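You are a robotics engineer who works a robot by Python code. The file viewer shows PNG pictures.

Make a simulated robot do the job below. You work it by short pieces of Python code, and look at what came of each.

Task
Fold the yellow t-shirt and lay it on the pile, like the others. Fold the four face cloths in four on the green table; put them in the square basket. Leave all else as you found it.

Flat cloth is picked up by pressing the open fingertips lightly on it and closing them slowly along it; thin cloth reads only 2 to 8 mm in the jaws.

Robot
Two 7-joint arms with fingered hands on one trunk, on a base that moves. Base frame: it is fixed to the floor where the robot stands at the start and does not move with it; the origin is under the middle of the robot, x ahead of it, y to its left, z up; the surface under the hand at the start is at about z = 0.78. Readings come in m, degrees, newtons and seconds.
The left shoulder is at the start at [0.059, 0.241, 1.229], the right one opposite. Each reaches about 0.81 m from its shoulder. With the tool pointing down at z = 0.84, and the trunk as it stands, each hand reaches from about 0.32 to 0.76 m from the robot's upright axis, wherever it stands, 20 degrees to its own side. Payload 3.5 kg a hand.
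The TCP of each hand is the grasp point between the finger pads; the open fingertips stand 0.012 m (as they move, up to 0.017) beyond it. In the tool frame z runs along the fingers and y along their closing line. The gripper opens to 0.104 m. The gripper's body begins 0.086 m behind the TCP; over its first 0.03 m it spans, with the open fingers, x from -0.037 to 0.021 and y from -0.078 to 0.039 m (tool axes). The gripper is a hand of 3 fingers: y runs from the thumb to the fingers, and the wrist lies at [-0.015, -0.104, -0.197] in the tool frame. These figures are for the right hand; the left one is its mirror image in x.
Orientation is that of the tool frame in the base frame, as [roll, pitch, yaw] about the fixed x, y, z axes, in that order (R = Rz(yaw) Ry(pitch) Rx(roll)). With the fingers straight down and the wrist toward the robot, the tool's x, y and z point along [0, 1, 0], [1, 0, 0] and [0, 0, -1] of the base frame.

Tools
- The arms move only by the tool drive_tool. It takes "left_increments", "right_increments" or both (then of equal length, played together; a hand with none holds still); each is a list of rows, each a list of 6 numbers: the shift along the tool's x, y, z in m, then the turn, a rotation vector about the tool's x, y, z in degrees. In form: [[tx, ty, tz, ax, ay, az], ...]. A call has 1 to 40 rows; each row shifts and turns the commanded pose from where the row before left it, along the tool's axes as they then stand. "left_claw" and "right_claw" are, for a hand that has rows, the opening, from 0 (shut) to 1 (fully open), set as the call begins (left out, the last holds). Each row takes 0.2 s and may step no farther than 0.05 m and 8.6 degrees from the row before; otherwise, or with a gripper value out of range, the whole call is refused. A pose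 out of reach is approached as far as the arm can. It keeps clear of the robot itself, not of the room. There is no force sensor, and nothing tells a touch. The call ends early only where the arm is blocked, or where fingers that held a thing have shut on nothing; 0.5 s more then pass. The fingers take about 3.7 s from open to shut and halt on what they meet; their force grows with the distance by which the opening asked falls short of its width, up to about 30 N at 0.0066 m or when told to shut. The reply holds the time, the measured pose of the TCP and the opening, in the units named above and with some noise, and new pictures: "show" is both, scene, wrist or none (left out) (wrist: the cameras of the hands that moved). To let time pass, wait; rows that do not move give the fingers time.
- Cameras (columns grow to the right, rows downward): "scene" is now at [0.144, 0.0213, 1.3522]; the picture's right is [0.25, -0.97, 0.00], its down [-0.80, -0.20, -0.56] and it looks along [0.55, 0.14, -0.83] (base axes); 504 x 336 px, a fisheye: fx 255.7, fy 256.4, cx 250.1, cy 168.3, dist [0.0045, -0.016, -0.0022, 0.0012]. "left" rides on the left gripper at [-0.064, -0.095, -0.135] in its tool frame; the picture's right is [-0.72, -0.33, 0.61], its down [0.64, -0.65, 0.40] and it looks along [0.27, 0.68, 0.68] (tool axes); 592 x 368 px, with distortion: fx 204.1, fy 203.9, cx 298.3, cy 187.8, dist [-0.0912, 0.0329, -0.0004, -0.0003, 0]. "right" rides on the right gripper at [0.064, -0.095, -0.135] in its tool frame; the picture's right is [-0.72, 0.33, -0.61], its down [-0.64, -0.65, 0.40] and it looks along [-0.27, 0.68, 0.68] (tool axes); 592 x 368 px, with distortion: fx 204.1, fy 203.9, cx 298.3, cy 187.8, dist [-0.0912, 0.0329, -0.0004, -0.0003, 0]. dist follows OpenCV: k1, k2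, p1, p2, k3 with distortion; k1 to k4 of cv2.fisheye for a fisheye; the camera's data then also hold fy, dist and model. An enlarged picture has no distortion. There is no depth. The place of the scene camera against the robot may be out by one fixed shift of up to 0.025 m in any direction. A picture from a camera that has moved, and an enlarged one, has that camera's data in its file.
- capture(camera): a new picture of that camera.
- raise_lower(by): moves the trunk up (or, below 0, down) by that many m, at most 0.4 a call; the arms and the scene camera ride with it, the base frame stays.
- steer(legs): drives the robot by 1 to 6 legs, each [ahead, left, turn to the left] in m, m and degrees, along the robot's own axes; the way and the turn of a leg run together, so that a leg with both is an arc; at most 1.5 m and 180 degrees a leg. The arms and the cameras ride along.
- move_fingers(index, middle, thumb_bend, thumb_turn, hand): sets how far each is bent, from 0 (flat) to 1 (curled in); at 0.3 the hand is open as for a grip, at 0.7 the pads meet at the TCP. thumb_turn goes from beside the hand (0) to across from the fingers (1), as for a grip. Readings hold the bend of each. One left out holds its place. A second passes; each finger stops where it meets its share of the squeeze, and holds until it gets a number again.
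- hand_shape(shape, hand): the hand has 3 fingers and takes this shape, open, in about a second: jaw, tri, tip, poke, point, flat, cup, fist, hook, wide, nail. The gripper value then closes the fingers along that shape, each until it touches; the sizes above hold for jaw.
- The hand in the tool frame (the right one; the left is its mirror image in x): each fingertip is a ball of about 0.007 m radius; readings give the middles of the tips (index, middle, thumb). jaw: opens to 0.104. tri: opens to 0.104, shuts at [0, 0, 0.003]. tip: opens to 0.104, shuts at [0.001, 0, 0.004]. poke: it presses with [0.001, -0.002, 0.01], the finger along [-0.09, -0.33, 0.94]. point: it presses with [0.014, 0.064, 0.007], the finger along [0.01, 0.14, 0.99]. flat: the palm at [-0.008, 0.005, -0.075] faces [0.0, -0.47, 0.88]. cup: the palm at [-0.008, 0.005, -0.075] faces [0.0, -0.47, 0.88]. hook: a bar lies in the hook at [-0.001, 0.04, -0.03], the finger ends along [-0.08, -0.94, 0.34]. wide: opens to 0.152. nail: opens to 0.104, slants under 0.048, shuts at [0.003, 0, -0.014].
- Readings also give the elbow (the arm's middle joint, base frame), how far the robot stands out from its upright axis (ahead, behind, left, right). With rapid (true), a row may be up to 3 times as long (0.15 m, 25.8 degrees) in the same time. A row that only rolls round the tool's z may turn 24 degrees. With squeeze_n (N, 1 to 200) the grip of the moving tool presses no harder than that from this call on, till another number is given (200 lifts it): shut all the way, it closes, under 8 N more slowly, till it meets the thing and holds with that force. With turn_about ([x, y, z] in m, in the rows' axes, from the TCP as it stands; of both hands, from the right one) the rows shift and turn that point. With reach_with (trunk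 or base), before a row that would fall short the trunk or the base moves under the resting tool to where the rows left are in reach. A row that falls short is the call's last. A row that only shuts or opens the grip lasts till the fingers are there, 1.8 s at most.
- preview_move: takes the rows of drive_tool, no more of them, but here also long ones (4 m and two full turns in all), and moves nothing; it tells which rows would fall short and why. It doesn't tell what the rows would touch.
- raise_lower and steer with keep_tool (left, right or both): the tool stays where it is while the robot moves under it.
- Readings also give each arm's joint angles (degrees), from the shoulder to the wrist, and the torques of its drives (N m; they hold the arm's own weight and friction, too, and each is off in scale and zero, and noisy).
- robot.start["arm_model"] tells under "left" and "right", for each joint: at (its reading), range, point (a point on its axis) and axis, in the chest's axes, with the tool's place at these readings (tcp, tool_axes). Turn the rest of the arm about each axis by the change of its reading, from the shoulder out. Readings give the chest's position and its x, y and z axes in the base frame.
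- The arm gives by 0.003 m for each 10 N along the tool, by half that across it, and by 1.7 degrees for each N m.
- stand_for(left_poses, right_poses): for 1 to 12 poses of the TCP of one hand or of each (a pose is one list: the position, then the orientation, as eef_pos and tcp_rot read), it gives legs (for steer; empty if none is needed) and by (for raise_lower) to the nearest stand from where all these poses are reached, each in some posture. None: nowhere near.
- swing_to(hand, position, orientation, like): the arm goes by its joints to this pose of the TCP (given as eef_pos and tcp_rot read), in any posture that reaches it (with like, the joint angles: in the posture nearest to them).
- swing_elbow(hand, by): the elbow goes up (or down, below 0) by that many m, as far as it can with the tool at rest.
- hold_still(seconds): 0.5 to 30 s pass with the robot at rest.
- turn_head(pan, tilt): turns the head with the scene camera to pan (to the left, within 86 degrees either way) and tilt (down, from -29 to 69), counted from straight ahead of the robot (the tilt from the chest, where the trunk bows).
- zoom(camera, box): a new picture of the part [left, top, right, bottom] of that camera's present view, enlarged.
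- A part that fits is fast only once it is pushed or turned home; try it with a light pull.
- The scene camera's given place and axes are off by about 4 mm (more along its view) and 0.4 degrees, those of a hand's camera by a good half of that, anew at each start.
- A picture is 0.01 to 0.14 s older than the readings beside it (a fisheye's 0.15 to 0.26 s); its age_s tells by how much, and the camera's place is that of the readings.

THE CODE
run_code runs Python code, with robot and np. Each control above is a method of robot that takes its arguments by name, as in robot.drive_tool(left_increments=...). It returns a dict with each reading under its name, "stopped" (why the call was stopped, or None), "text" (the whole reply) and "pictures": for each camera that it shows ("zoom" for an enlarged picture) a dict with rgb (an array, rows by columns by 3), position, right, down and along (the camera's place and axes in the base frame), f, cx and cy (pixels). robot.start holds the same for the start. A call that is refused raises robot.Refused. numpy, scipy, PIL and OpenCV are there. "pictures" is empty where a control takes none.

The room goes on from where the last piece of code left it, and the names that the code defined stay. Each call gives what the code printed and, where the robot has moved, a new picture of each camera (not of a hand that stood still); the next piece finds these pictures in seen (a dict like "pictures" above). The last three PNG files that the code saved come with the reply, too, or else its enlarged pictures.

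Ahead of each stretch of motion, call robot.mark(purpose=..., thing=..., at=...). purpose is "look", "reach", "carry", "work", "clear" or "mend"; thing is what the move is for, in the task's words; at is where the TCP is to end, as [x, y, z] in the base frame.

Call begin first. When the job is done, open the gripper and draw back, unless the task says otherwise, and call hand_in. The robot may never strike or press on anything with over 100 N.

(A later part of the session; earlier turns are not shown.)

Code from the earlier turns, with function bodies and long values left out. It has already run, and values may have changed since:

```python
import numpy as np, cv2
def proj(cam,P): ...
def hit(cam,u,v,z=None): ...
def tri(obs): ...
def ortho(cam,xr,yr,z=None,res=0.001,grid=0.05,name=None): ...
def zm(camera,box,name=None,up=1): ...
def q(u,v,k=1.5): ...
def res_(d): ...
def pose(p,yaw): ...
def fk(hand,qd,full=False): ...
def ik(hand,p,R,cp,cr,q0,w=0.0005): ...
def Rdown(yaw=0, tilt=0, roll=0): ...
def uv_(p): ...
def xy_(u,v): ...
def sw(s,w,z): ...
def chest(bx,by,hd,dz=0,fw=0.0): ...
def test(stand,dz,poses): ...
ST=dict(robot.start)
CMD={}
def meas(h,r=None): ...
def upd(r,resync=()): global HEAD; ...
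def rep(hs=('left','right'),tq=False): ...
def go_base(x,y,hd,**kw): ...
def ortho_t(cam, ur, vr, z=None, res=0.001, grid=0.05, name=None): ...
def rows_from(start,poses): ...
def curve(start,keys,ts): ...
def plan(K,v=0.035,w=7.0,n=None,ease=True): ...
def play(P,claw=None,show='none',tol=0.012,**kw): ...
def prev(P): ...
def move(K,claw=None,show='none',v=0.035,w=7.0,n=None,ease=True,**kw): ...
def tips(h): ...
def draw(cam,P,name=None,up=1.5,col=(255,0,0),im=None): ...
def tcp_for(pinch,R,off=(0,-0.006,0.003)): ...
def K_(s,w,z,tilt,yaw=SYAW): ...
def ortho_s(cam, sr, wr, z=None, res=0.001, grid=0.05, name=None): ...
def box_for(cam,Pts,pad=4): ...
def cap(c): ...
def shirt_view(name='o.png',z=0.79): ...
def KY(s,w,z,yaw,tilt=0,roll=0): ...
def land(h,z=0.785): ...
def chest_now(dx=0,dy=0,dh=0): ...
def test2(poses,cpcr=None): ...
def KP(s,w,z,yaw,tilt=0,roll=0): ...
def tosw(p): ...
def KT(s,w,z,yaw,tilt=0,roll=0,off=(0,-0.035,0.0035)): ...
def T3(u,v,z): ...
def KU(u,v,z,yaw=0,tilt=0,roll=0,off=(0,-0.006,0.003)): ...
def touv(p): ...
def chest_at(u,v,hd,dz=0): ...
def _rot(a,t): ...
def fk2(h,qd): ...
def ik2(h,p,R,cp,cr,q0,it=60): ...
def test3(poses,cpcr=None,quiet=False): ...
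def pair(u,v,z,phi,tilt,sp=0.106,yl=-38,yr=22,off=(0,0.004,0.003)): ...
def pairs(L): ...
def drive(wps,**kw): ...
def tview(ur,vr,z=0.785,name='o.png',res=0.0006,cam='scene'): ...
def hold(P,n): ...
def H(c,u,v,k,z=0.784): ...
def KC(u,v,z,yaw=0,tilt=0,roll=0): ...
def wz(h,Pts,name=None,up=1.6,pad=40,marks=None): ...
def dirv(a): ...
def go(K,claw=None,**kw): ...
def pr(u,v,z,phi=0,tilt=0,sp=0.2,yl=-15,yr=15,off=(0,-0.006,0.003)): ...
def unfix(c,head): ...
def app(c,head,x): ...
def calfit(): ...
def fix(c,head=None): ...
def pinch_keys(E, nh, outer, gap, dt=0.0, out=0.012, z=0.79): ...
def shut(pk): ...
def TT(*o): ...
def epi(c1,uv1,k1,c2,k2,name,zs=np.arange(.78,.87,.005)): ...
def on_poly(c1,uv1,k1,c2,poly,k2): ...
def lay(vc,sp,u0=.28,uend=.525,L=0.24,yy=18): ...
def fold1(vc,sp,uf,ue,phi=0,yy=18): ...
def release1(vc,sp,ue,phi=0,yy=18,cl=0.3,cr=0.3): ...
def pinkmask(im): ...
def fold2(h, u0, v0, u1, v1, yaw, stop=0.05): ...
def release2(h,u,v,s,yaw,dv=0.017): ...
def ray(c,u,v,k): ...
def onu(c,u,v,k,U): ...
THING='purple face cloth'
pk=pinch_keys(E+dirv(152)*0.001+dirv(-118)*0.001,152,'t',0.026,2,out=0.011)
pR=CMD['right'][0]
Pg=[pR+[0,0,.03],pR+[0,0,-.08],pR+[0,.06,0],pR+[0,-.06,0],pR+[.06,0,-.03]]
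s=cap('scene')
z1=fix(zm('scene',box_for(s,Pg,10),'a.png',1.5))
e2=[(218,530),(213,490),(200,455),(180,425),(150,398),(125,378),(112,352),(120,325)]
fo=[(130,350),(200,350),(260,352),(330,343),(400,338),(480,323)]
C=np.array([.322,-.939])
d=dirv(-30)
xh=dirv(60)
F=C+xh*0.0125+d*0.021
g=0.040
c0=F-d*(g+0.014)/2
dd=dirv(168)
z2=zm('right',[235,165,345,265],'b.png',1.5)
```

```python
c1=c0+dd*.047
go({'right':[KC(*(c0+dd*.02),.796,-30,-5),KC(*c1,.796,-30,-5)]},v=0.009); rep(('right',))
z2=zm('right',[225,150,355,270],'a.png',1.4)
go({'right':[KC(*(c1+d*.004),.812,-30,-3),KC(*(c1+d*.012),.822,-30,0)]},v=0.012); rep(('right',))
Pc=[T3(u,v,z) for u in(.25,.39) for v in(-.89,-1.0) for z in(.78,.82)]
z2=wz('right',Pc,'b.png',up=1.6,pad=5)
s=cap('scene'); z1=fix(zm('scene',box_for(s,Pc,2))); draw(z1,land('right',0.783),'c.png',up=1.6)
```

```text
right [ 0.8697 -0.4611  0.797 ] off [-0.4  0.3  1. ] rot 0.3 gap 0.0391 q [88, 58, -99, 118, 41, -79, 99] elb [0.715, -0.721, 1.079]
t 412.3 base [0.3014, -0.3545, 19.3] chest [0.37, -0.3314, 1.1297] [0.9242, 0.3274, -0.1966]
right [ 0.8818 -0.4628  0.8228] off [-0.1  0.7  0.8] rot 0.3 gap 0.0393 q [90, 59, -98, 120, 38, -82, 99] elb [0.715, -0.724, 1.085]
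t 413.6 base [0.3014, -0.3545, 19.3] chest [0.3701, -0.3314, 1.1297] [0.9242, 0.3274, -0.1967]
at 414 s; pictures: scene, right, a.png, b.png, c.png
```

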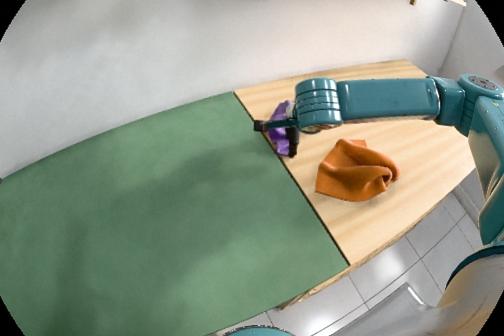

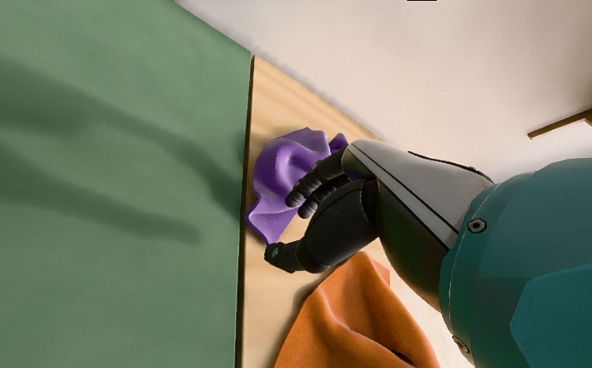

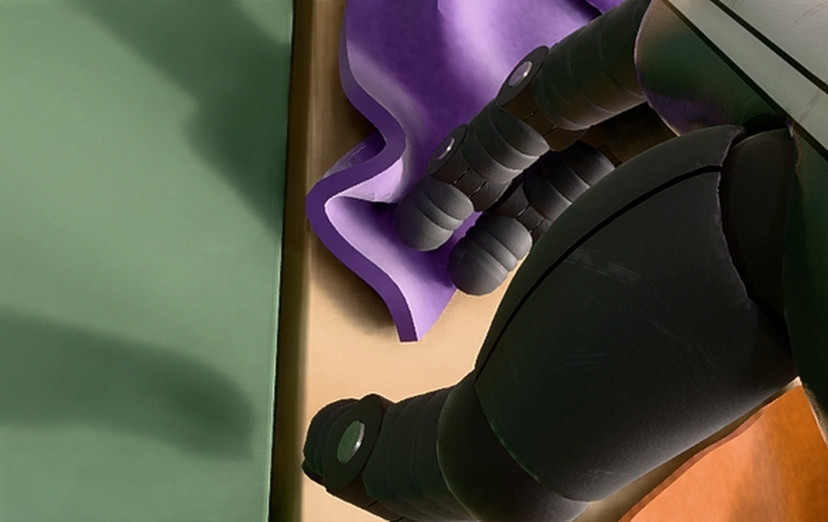

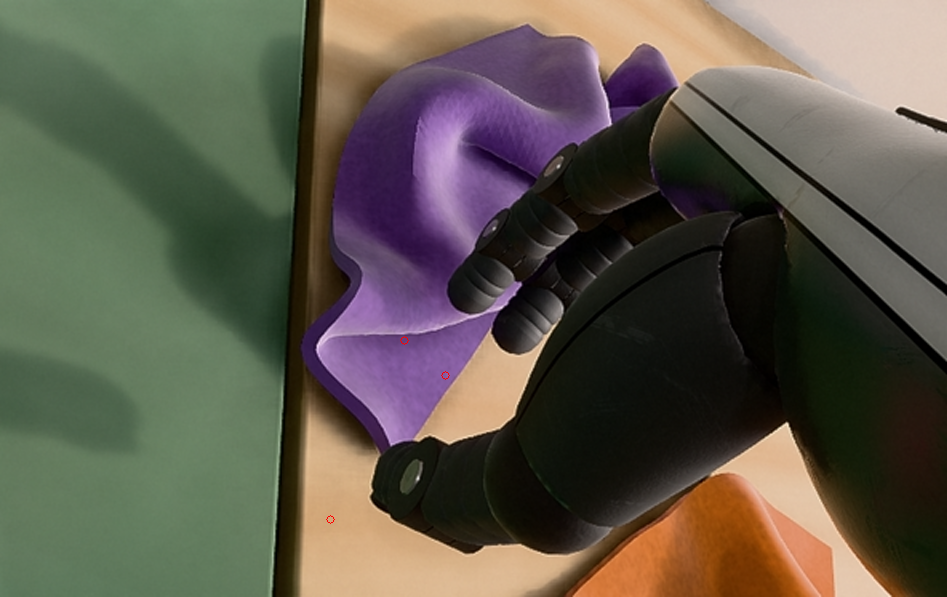

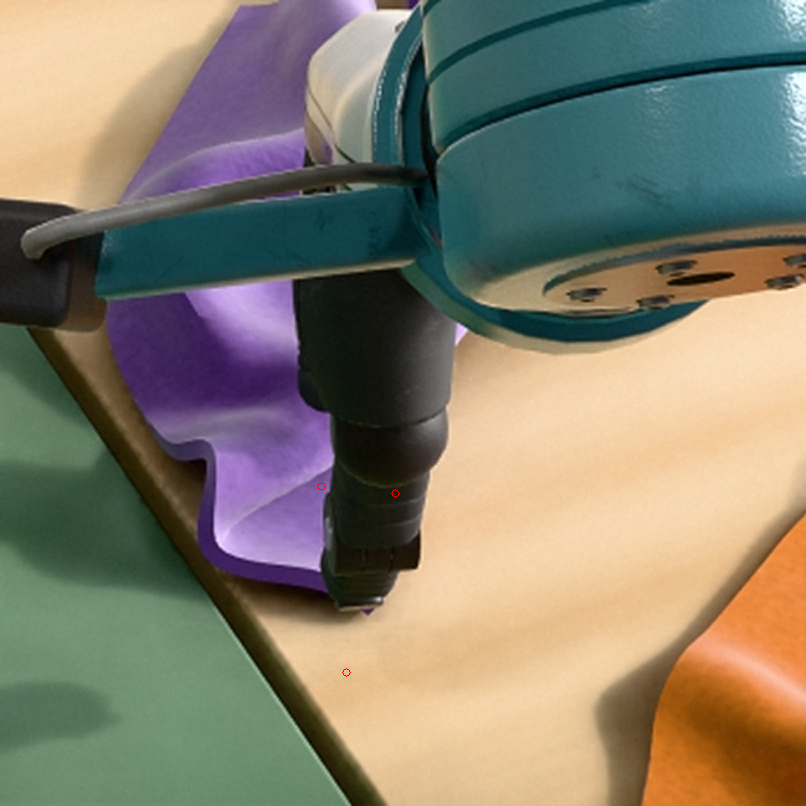

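```python
e2=[(388,452),(372,432),(355,412),(335,392),(315,372),(303,355),(305,335),(320,315)]
for px in [(320,594),(290,586),(260,581),(230,574),(207,562)]:
    print(px,on_poly(z1,px,1.6,z2,e2,1.6),H(z1,*px,1.6,.781))
print('tip',H(z1,368,614,1.6,.781),'curl',TT((z1,217,541,1.6),(z2,320,345,1.6)),TT((z1,213,443,1.6),(z2,361,272,1.6)))
print('far corner',H(z2,527,26,1.6,.787),H(z2,440,55,1.6,.787),H(z2,545,37,1.6,.787),TT((z1,240,6,1.6),(z2,527,26,1.6)))
Pf=[T3(u,v,z) for u in(.28,.55) for v in(-.89,-1.12) for z in(.78,.82)]
z3=wz('right',Pf,'b.png',up=1.6,pad=5)
z4=fix(zm('scene',box_for(s,Pf,2),'c.png',1.6))
```

```text
(320, 594) (array([ 0.296, -0.921,  0.768]), 0.0) [ 0.287 -0.914  0.781]
(290, 586) (array([ 0.299, -0.914,  0.77 ]), 0.0) [ 0.292 -0.909  0.781]
(260, 581) (array([ 0.304, -0.909,  0.769]), 0.0) [ 0.296 -0.903  0.781]
(230, 574) (array([ 0.333, -0.921,  0.736]), 0.0) [ 0.3   -0.898  0.781]
(207, 562) (array([ 0.318, -0.905,  0.764]), 1.3) [ 0.306 -0.895  0.781]
tip [ 0.277 -0.921  0.781] curl (array([ 0.307, -0.899,  0.786]), array([1.5, 1.5])) (array([ 0.326, -0.906,  0.797]), array([0.8, 0.8]))
far corner [ 0.471 -0.993  0.787] [ 0.43  -0.945  0.787] [ 0.47  -1.004  0.787] (array([ 0.474, -0.995,  0.785]), array([0.7, 0.7]))
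at 414 s; pictures: b.png, c.png
```

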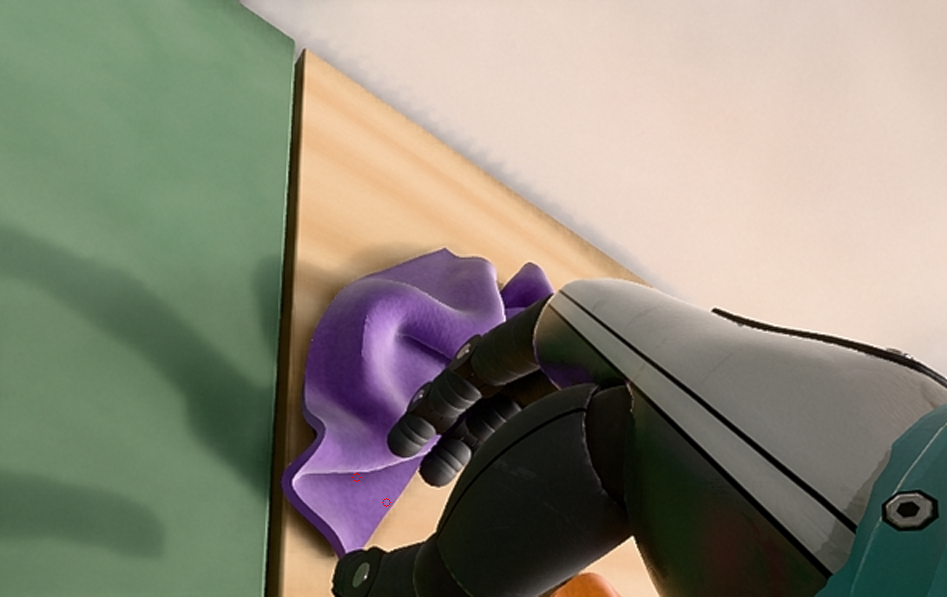

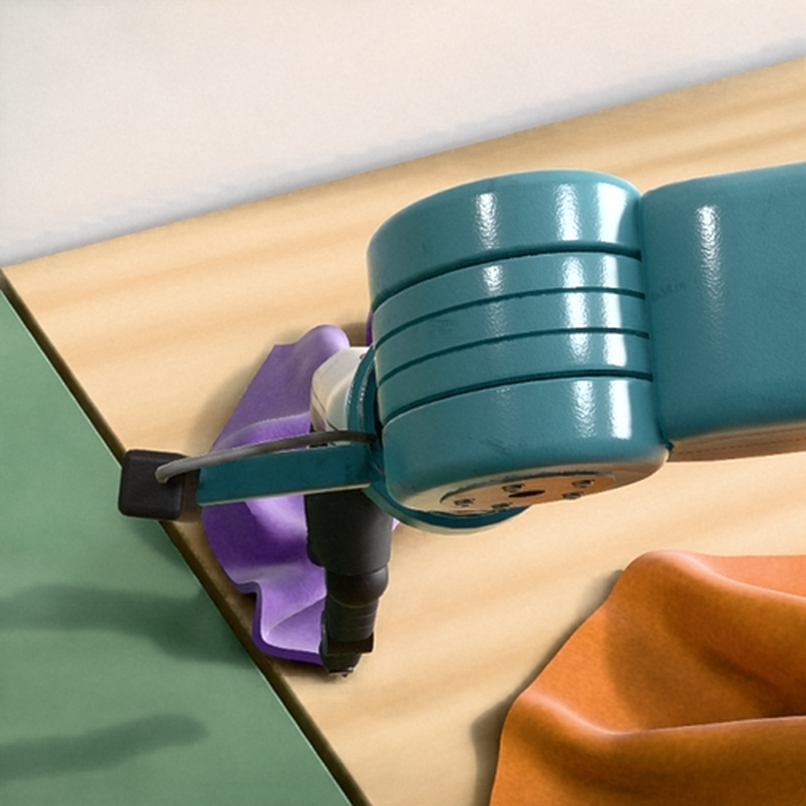

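```python
E=np.array([.4605,-.981]); pk=pinch_keys(E,41,'f',0.039,2)
robot.mark(purpose='reach',thing=THING,at=[float(x) for x in pk['down'][1][0]])
go({'right':[KC(.32,-.935,.858,-18,2),KC(.40,-.97,.865,15,2),KC(*pk['c'],.84,38,-1),KC(*pk['c'],.824,41,-2)]},v=0.025); rep(('right',))
print(touv(np.array(ST['right_elbow'])))
Pc=[T3(u,v,z) for u in(.39,.51) for v in(-.93,-1.06) for z in(.78,.82)]
z2=wz('right',Pc,'b.png',up=1.6,pad=5)
s=cap('scene'); z1=fix(zm('scene',box_for(s,Pc,2))); draw(z1,land('right',0.783),'c.png',up=1.6)
```

```text
right [ 1.0576 -0.4728  0.8249] off [-0.3  0.5  0.9] rot 0.2 gap 0.0393 q [88, 40, -83, 41, 112, -56, -51] elb [0.756, -0.633, 1.071]
t 416.7 base [0.3014, -0.3546, 19.3] chest [0.3702, -0.3315, 1.1292] [0.9241, 0.3273, -0.1971]
[[ 0.111 -1.038  1.071]]
at 417 s; pictures: scene, right, b.png, c.png
```

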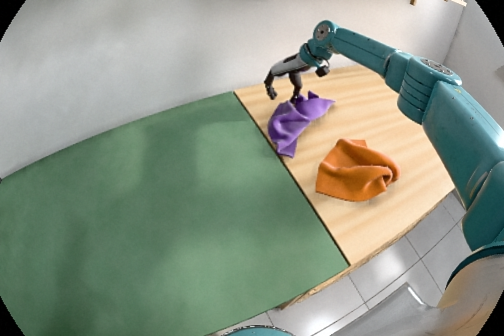

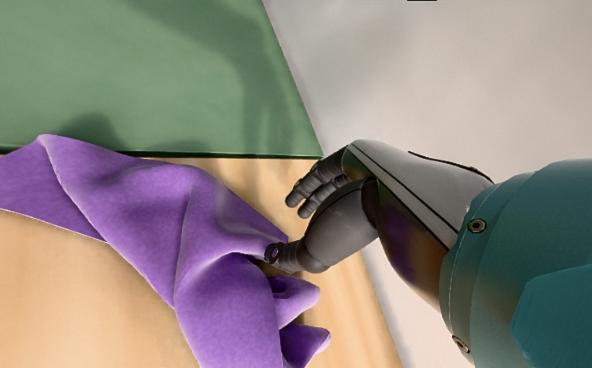

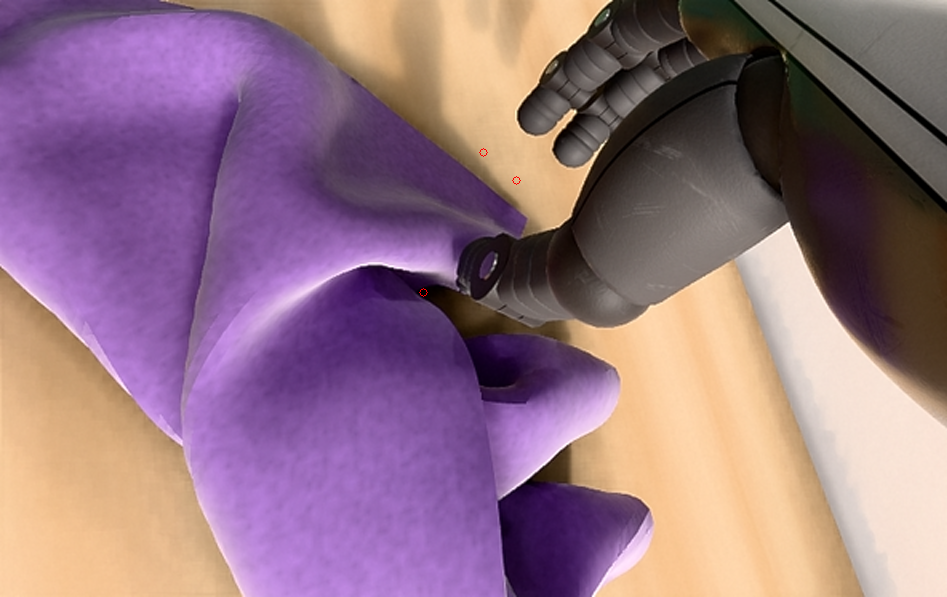

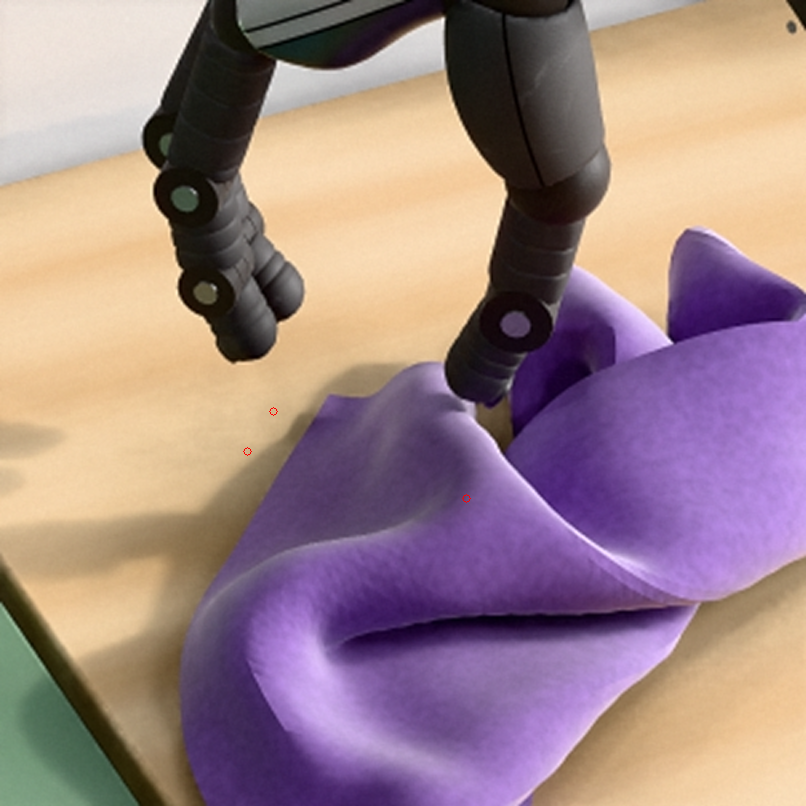

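```python
print(TT((z1,329,395,1.6),(z2,527,219,1.6)),H(z2,440,152,1.6,.786),H(z2,355,80,1.6,.786))
pk=pinch_keys(E,41,'f',0.039,2,out=0.012,z=0.7905)
go({'right':[pk['down'][1]]},v=0.011); rep(('right',)); print(touv(tips('right')))
z2=wz('right',Pc,'b.png',up=1.6,pad=5)
s=cap('scene'); z1=fix(zm('scene',box_for(s,Pc,2))); draw(z1,land('right',0.783),'c.png',up=1.6)
```

```text
(array([ 0.476, -0.996,  0.784]), array([0.1, 0.1])) [ 0.446 -0.965  0.786] [ 0.423 -0.936  0.786]
right [ 1.0576 -0.472   0.795 ] off [-0.3  1.3  4.5] rot 0.1 gap 0.0399 q [85, 37, -81, 35, 112, -55, -56] elb [0.756, -0.619, 1.055]
t 418.2 base [0.3014, -0.3546, 19.3] chest [0.3696, -0.3313, 1.1293] [0.9243, 0.3273, -0.1966]
[[ 0.466 -0.967  0.79 ]
 [ 0.477 -0.98   0.79 ]
 [ 0.429 -1.007  0.793]]
at 418 s; pictures: scene, right, b.png, c.png
```

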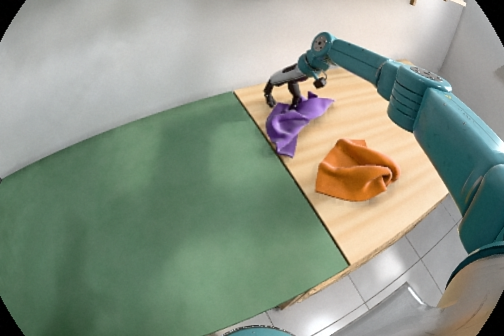

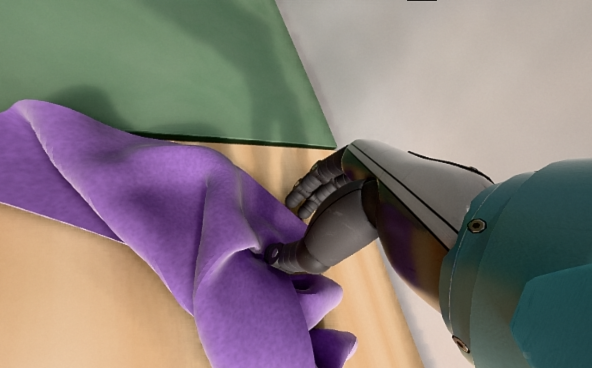

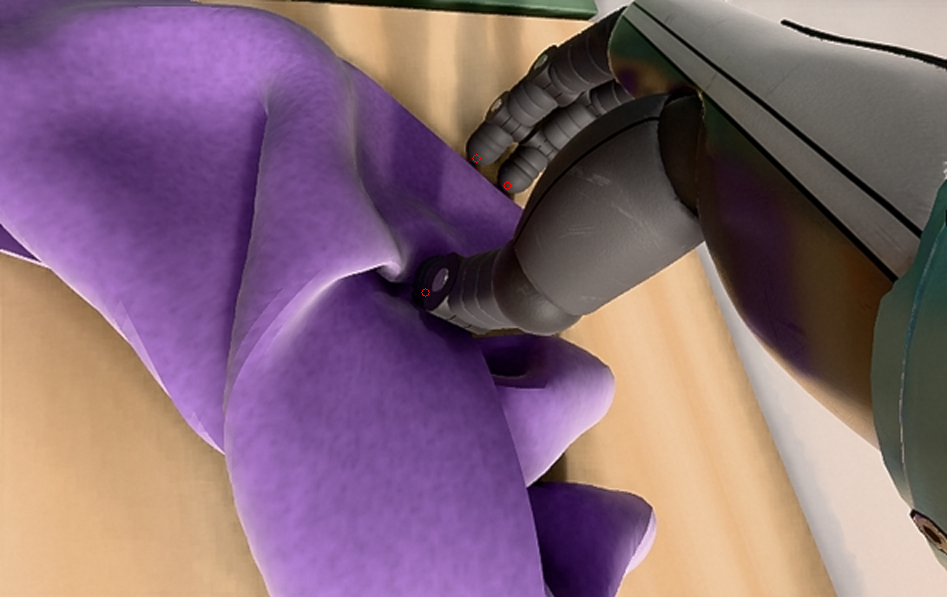

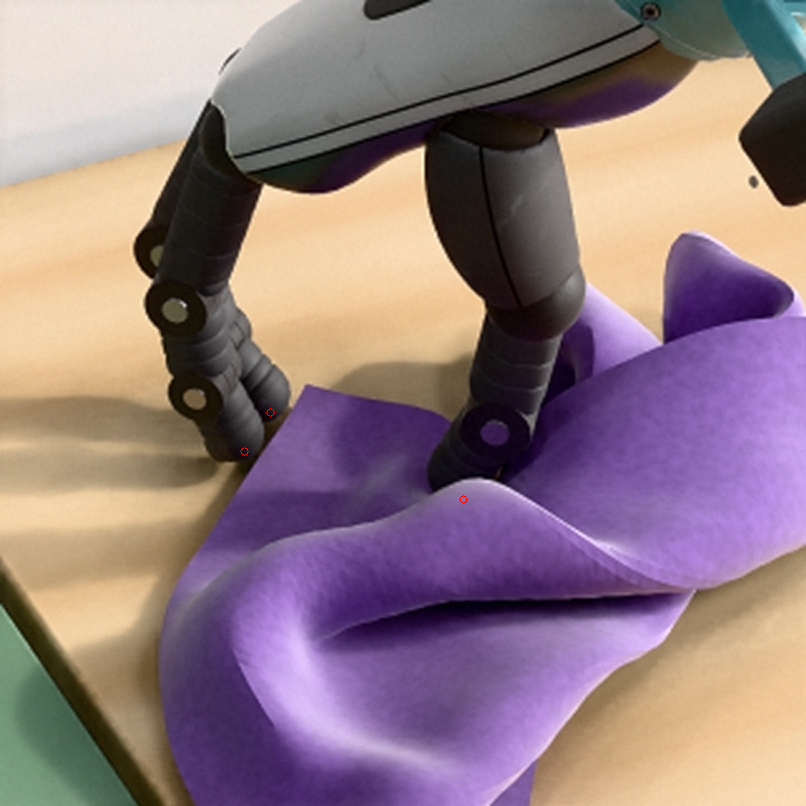

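```python
shut({'right':pk}); rep(('right',))
robot.mark(purpose='carry',thing=THING,at=[float(x) for x in T3(.35,-.66,1.15)])
go({'right':[KU(.435,-.985,.825,40,4),KU(.415,-.95,.865,36,10)]},v=0.02); rep(('right',))
pR=CMD['right'][0]; Pg=[pR+[0,0,.03],pR+[0,0,-.08],pR+[0,.06,0],pR+[0,-.06,0],pR+[.06,0,-.03]]
z2=wz('right',Pg,'b.png',up=1.5,pad=20,marks=tips('right'))
s=cap('scene'); z1=fix(zm('scene',box_for(s,Pg,10),'a.png',1.5))
```

```text
right [ 1.053  -0.4808  0.7952] off [-0.1  1.1  4.7] rot 0.1 gap 0.0013 q [86, 40, -86, 40, 116, -53, -55] elb [0.753, -0.634, 1.059]
t 420.3 base [0.3014, -0.3546, 19.3] chest [0.3695, -0.3314, 1.1292] [0.9243, 0.3272, -0.1965]
right [ 1.0139 -0.4421  0.87  ] off [-0.7  0.5  1. ] rot 0.2 gap 0.0 q [89, 58, -87, 78, 105, -38, -28] elb [0.72, -0.718, 1.088]
t 422.4 base [0.3014, -0.3545, 19.3] chest [0.3703, -0.3314, 1.1291] [0.9241, 0.3273, -0.1972]
at 422 s; pictures: scene, right, b.png, a.png
```

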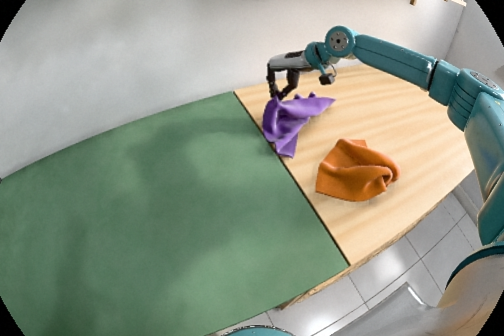

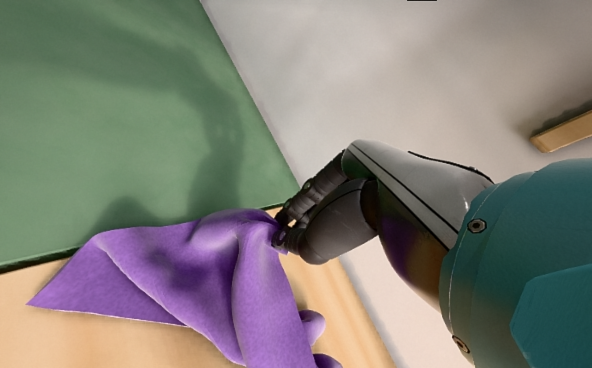

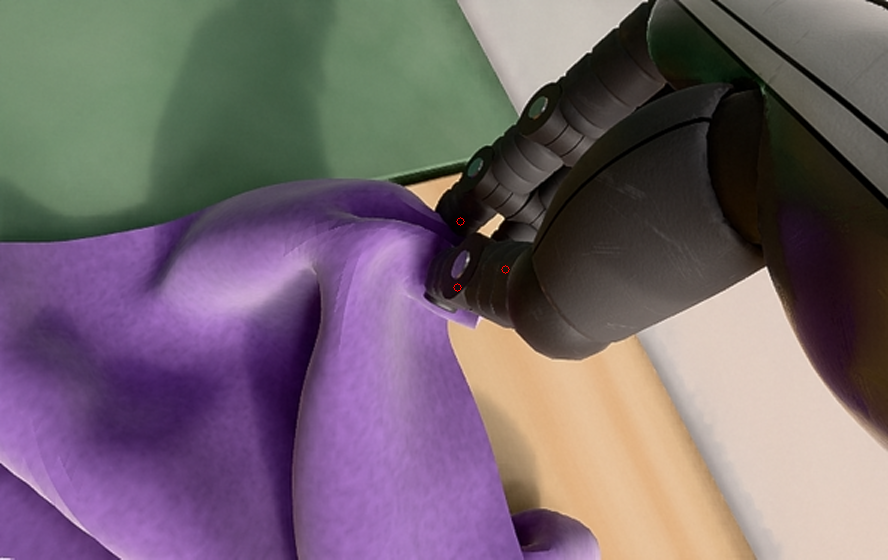

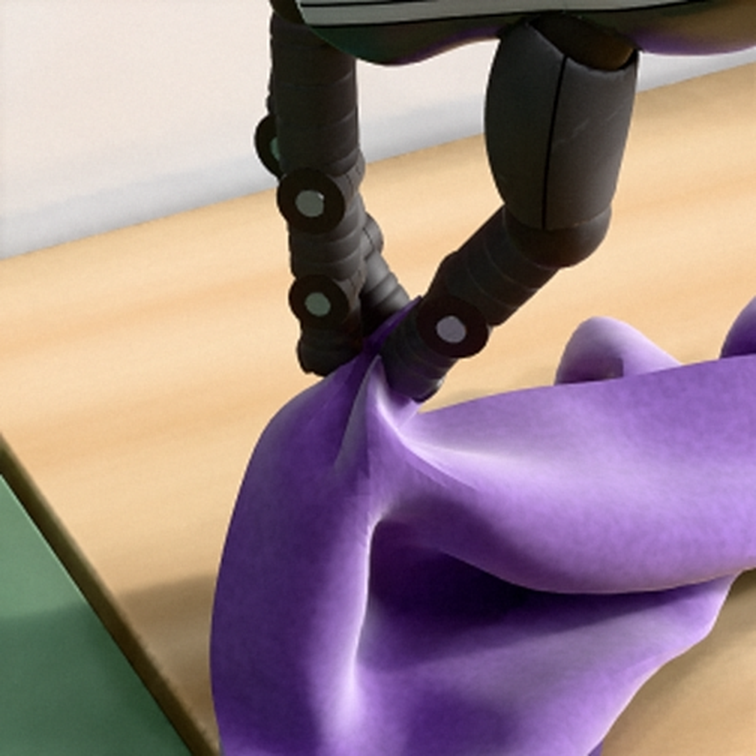

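```python
go({'right':[KU(.39,-.87,.90,31,18),KU(.365,-.77,1.02,24,32),KU(.352,-.68,1.125,17,45),KU(.35,-.655,1.15,15,48)]},v=0.03); rep(('right',))
r=upd(robot.turn_head(pan=0,tilt=50))
def hangview(v,tag=''):
    Ph=[T3(u,vv,z) for u in(.28,.42) for vv in(v-.1,v+.12) for z in(.78,1.15)]
    s=cap('scene'); a=fix(zm('scene',box_for(s,Ph,3),'a.png',1.8))
    b=wz('left',Ph,'b.png',up=1.5,pad=5,marks=tips('right')); c=wz('right',Ph[::2]+[CMD['right'][0]],'c.png',up=1.3,pad=15,marks=tips('right'))
    return a,b,c
za,zb,zc_=hangview(-.655)
```

```text
right [ 0.851  -0.1899  1.1568] off [-0.5  0.8  0.3] rot 0.4 gap 0.0 q [103, 30, -74, 124, 18, -82, 76] elb [0.77, -0.582, 1.141]
t 426.1 base [0.3014, -0.3546, 19.3] chest [0.3706, -0.3314, 1.1285] [0.924, 0.3273, -0.1979]
at 429 s; pictures: scene, right, a.png, b.png, c.png
```

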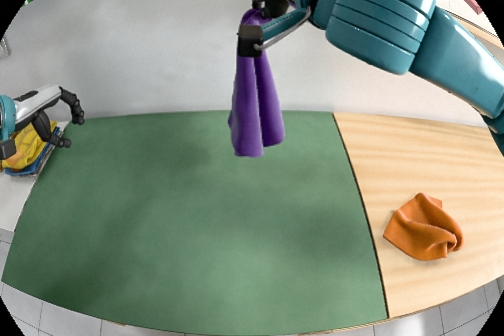

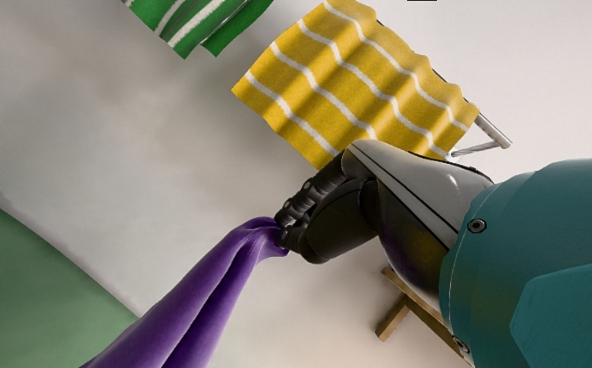

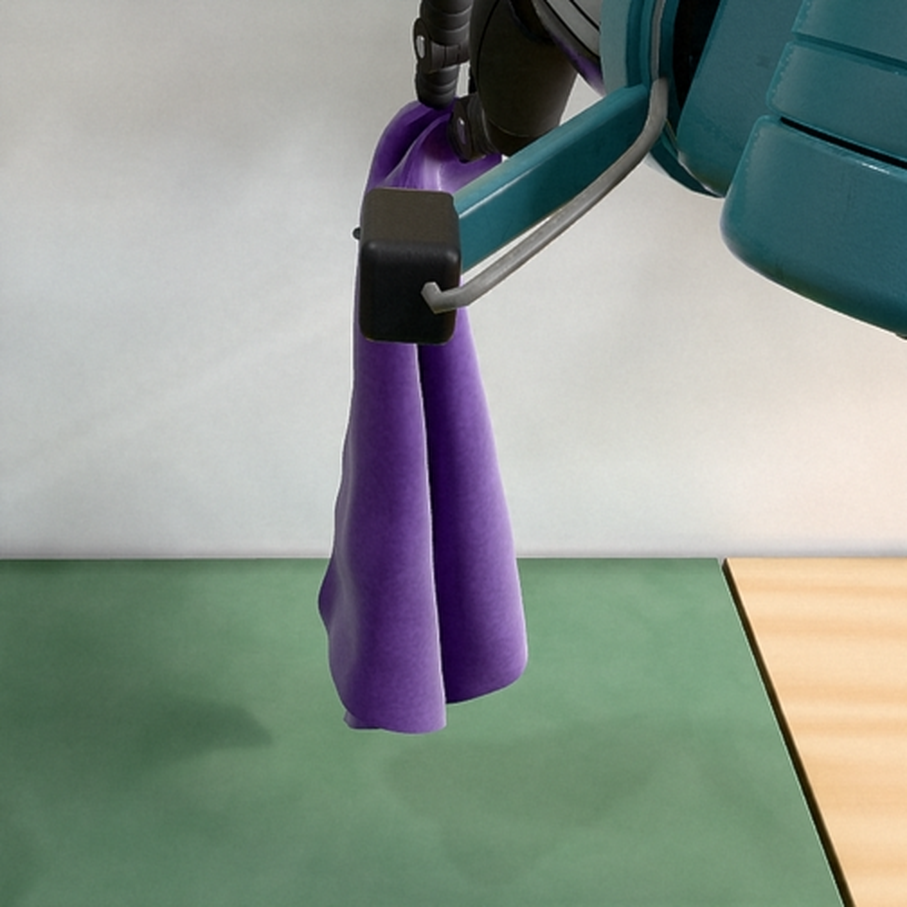

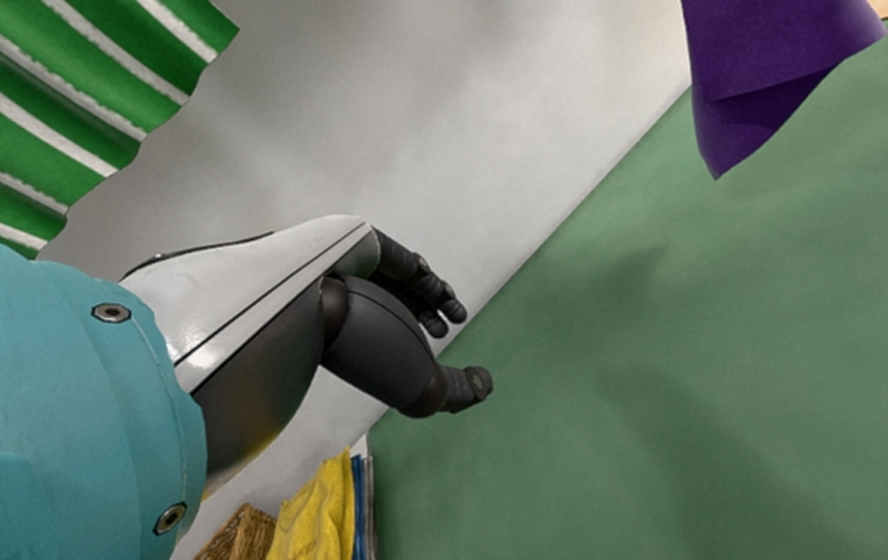

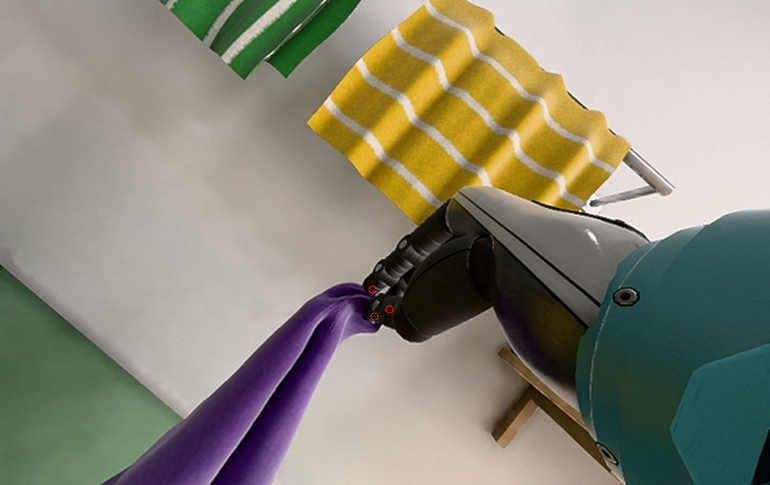

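```python
Ph=[T3(u,vv,z) for u in(.30,.45) for vv in(-.72,-.57) for z in(.79,.98)]
s=cap('scene'); za=fix(zm('scene',box_for(s,Ph,2),'a.png',1.8))
zb=zm('left',[430,0,592,135],'b.png',1.6)
zc_=zm('right',[40,200,300,368],'c.png',1.4)
```

```text
at 430 s; pictures: a.png, b.png, c.png
```

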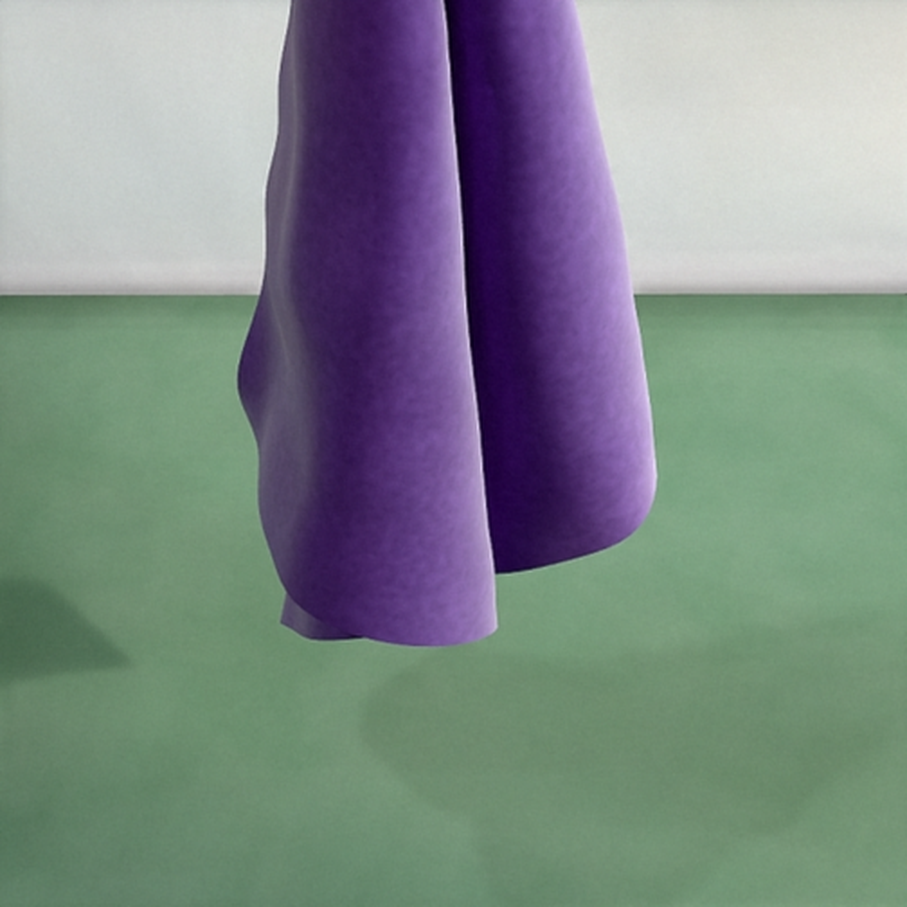

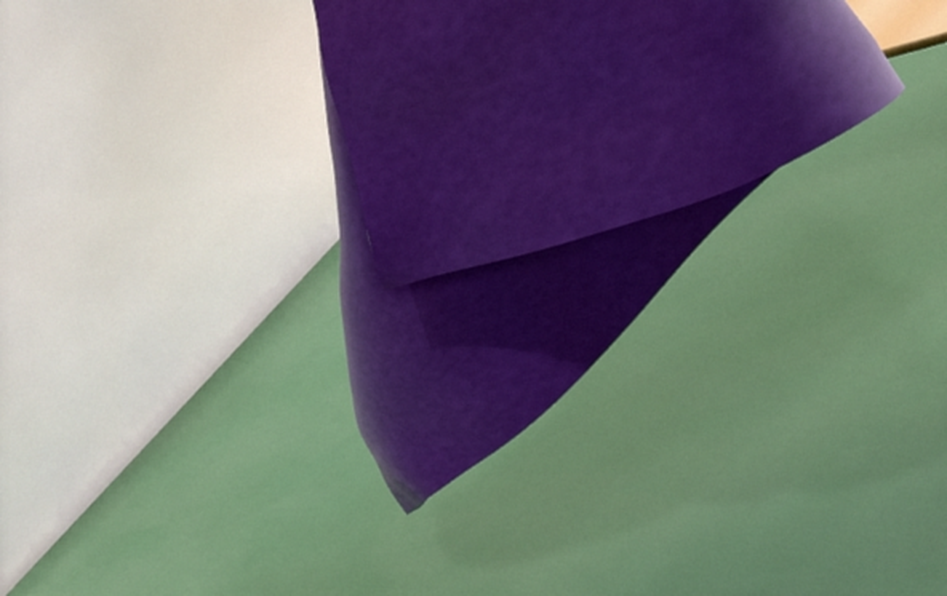

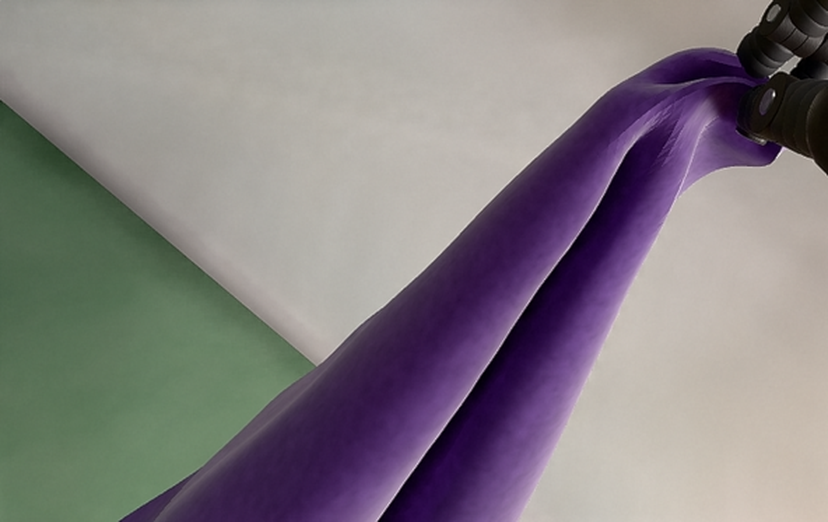

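```python
d=dirv(50); S=np.array([.455,-.515])
def kd(s_,z,yaw,t): return KU(*(S-d*s_),z,yaw,t)
K1={'right':[KU(.41,-.58,1.15,30,48),kd(0,1.145,42,48)]}
K2={'right':[kd(.02,1.115,43,47),kd(.075,1.07,44,45),kd(.165,.985,44,41),kd(.255,.895,42,35),kd(.315,.83,40,30)]}
K={'right':K1['right']+K2['right']}
P=plan(K,v=0.026); print(len(P['right']),robot.preview_move(right_increments=rows_from(CMD['right'],P['right']))['text'][:300])
robot.mark(purpose='work',thing=THING,at=[float(x) for x in K['right'][-1][0]])
go(K1,v=0.024); go(K2,v=0.024); rep(('right',))
zc=tview((.15,.60),(-.86,-.38))
```

```text
26 every row is in reach
right fingertips at the last pose, as now bent (base frame): [[0.79, -0.309, 0.834], [0.805, -0.32, 0.831], [0.791, -0.326, 0.827]]
right [ 0.7936 -0.316   0.8361] off [-1.1  1.   0.5] rot 0.2 gap 0.0 q [57, 64, -78, 129, -2, -27, 66] elb [0.665, -0.756, 1.019]
t 437.1 base [0.3014, -0.3545, 19.3] chest [0.3702, -0.3314, 1.1295] [0.9242, 0.3274, -0.1969]
at 437 s; pictures: scene, right, o.png
```

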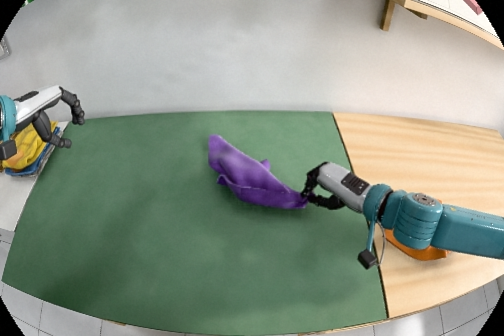

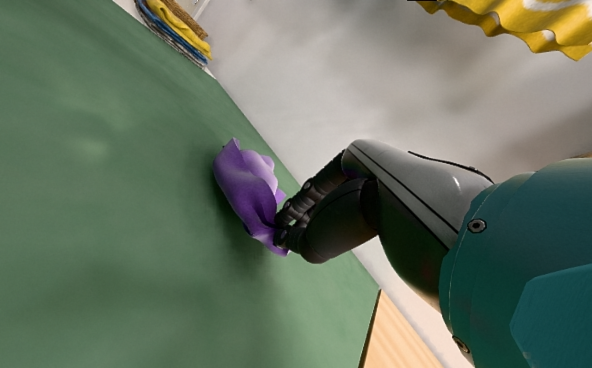

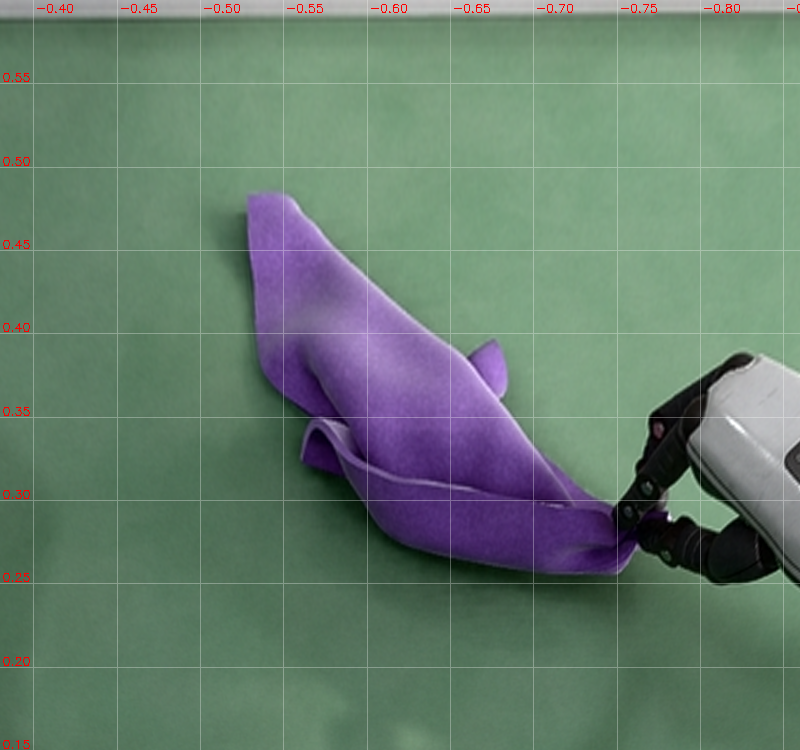

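```python
Pc=[T3(u,v,z) for u in(.24,.36) for v in(-.53,-.66) for z in(.78,.85)]
s=cap('scene'); za=fix(zm('scene',box_for(s,Pc,2),'a.png',1.8))
zb=wz('left',Pc,'b.png',up=1.6,pad=8,marks=[T3(.32,-.56,.79)])
zc_=wz('right',Pc,'c.png',up=1.6,pad=12,marks=[T3(.32,-.56,.79)])
```

```text
at 437 s; pictures: a.png, b.png, c.png
```

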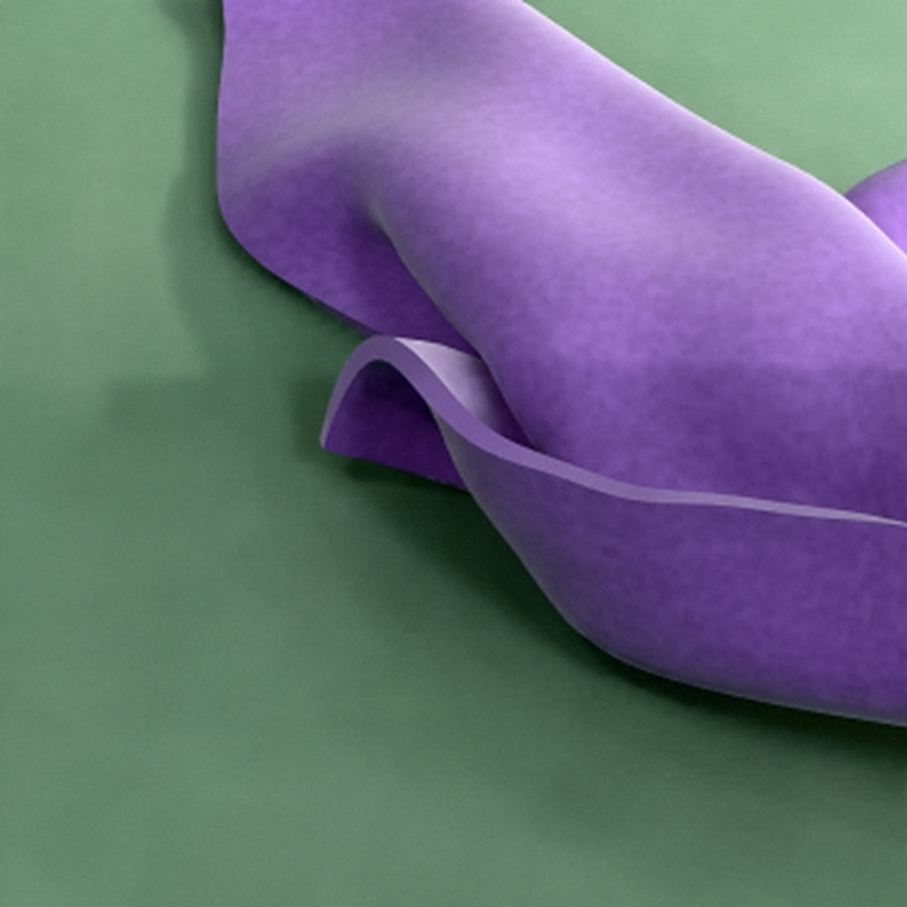

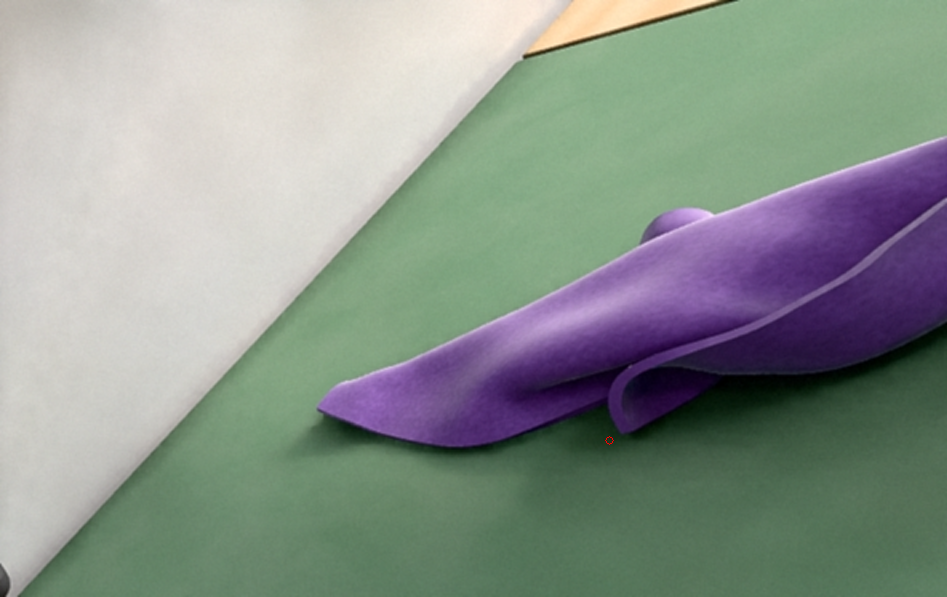

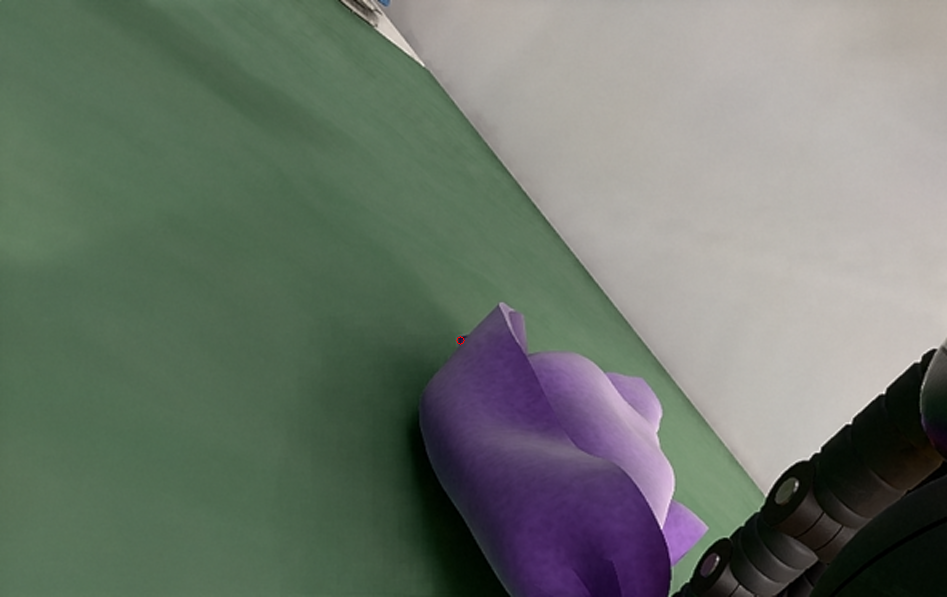

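```python
print('corner',TT((za,322,446,1.8),(zb,622,432,1.6)))
eb=[(620,428),(613,412),(614,392),(622,376),(640,365),(670,356),(710,343),(755,326),(810,295),(860,267),(895,235),(945,203)]
for px in [(328,415),(340,385),(358,358),(383,346),(410,362),(435,395),(470,430),(510,455),(560,470),(630,492),(760,506),(900,522)]:
    print(px,on_poly(za,px,1.8,zb,eb,1.6))
sb=[(626,433),(660,417),(690,398),(722,378)]
for px in [(360,458),(410,470),(465,486)]: print('side',px,on_poly(za,px,1.8,zb,sb,1.6))
print('D',H(zb,317,408,1.6,.79),H(za,380,333,1.8,.785),H(za,300,293,1.8,.785),H(za,222,215,1.8,.785))
```

```text
corner (array([ 0.316, -0.562,  0.794]), array([0., 0.]))
(328, 415) (array([ 0.281, -0.571,  0.85 ]), 0.0)
(340, 385) (array([ 0.295, -0.571,  0.84 ]), 0.0)
(358, 358) (array([ 0.319, -0.571,  0.817]), 0.0)
(383, 346) (array([ 0.32 , -0.575,  0.817]), 0.6)
(410, 362) (array([ 0.325, -0.579,  0.808]), 0.0)
(435, 395) (array([ 0.307, -0.585,  0.822]), 0.0)
(470, 430) (array([ 0.338, -0.587,  0.769]), 0.0)
(510, 455) (array([ 0.292, -0.599,  0.824]), 0.0)
(560, 470) (array([ 0.351, -0.603,  0.738]), 0.0)
(630, 492) (array([ 0.286, -0.619,  0.821]), 0.0)
(760, 506) (array([ 0.305, -0.642,  0.791]), 0.0)
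(900, 522) (array([ 0.328, -0.671,  0.753]), 0.0)
side (360, 458) (array([ 0.32 , -0.568,  0.785]), 0.1)
side (410, 470) (array([ 0.323, -0.577,  0.776]), 0.0)
side (465, 486) (array([ 0.324, -0.587,  0.77 ]), 0.0)
D [ 0.474 -0.541  0.79 ] [ 0.35  -0.57   0.785] [ 0.36  -0.554  0.785] [ 0.379 -0.537  0.785]
at 437 s; pictures: none, as the robot has not moved
```

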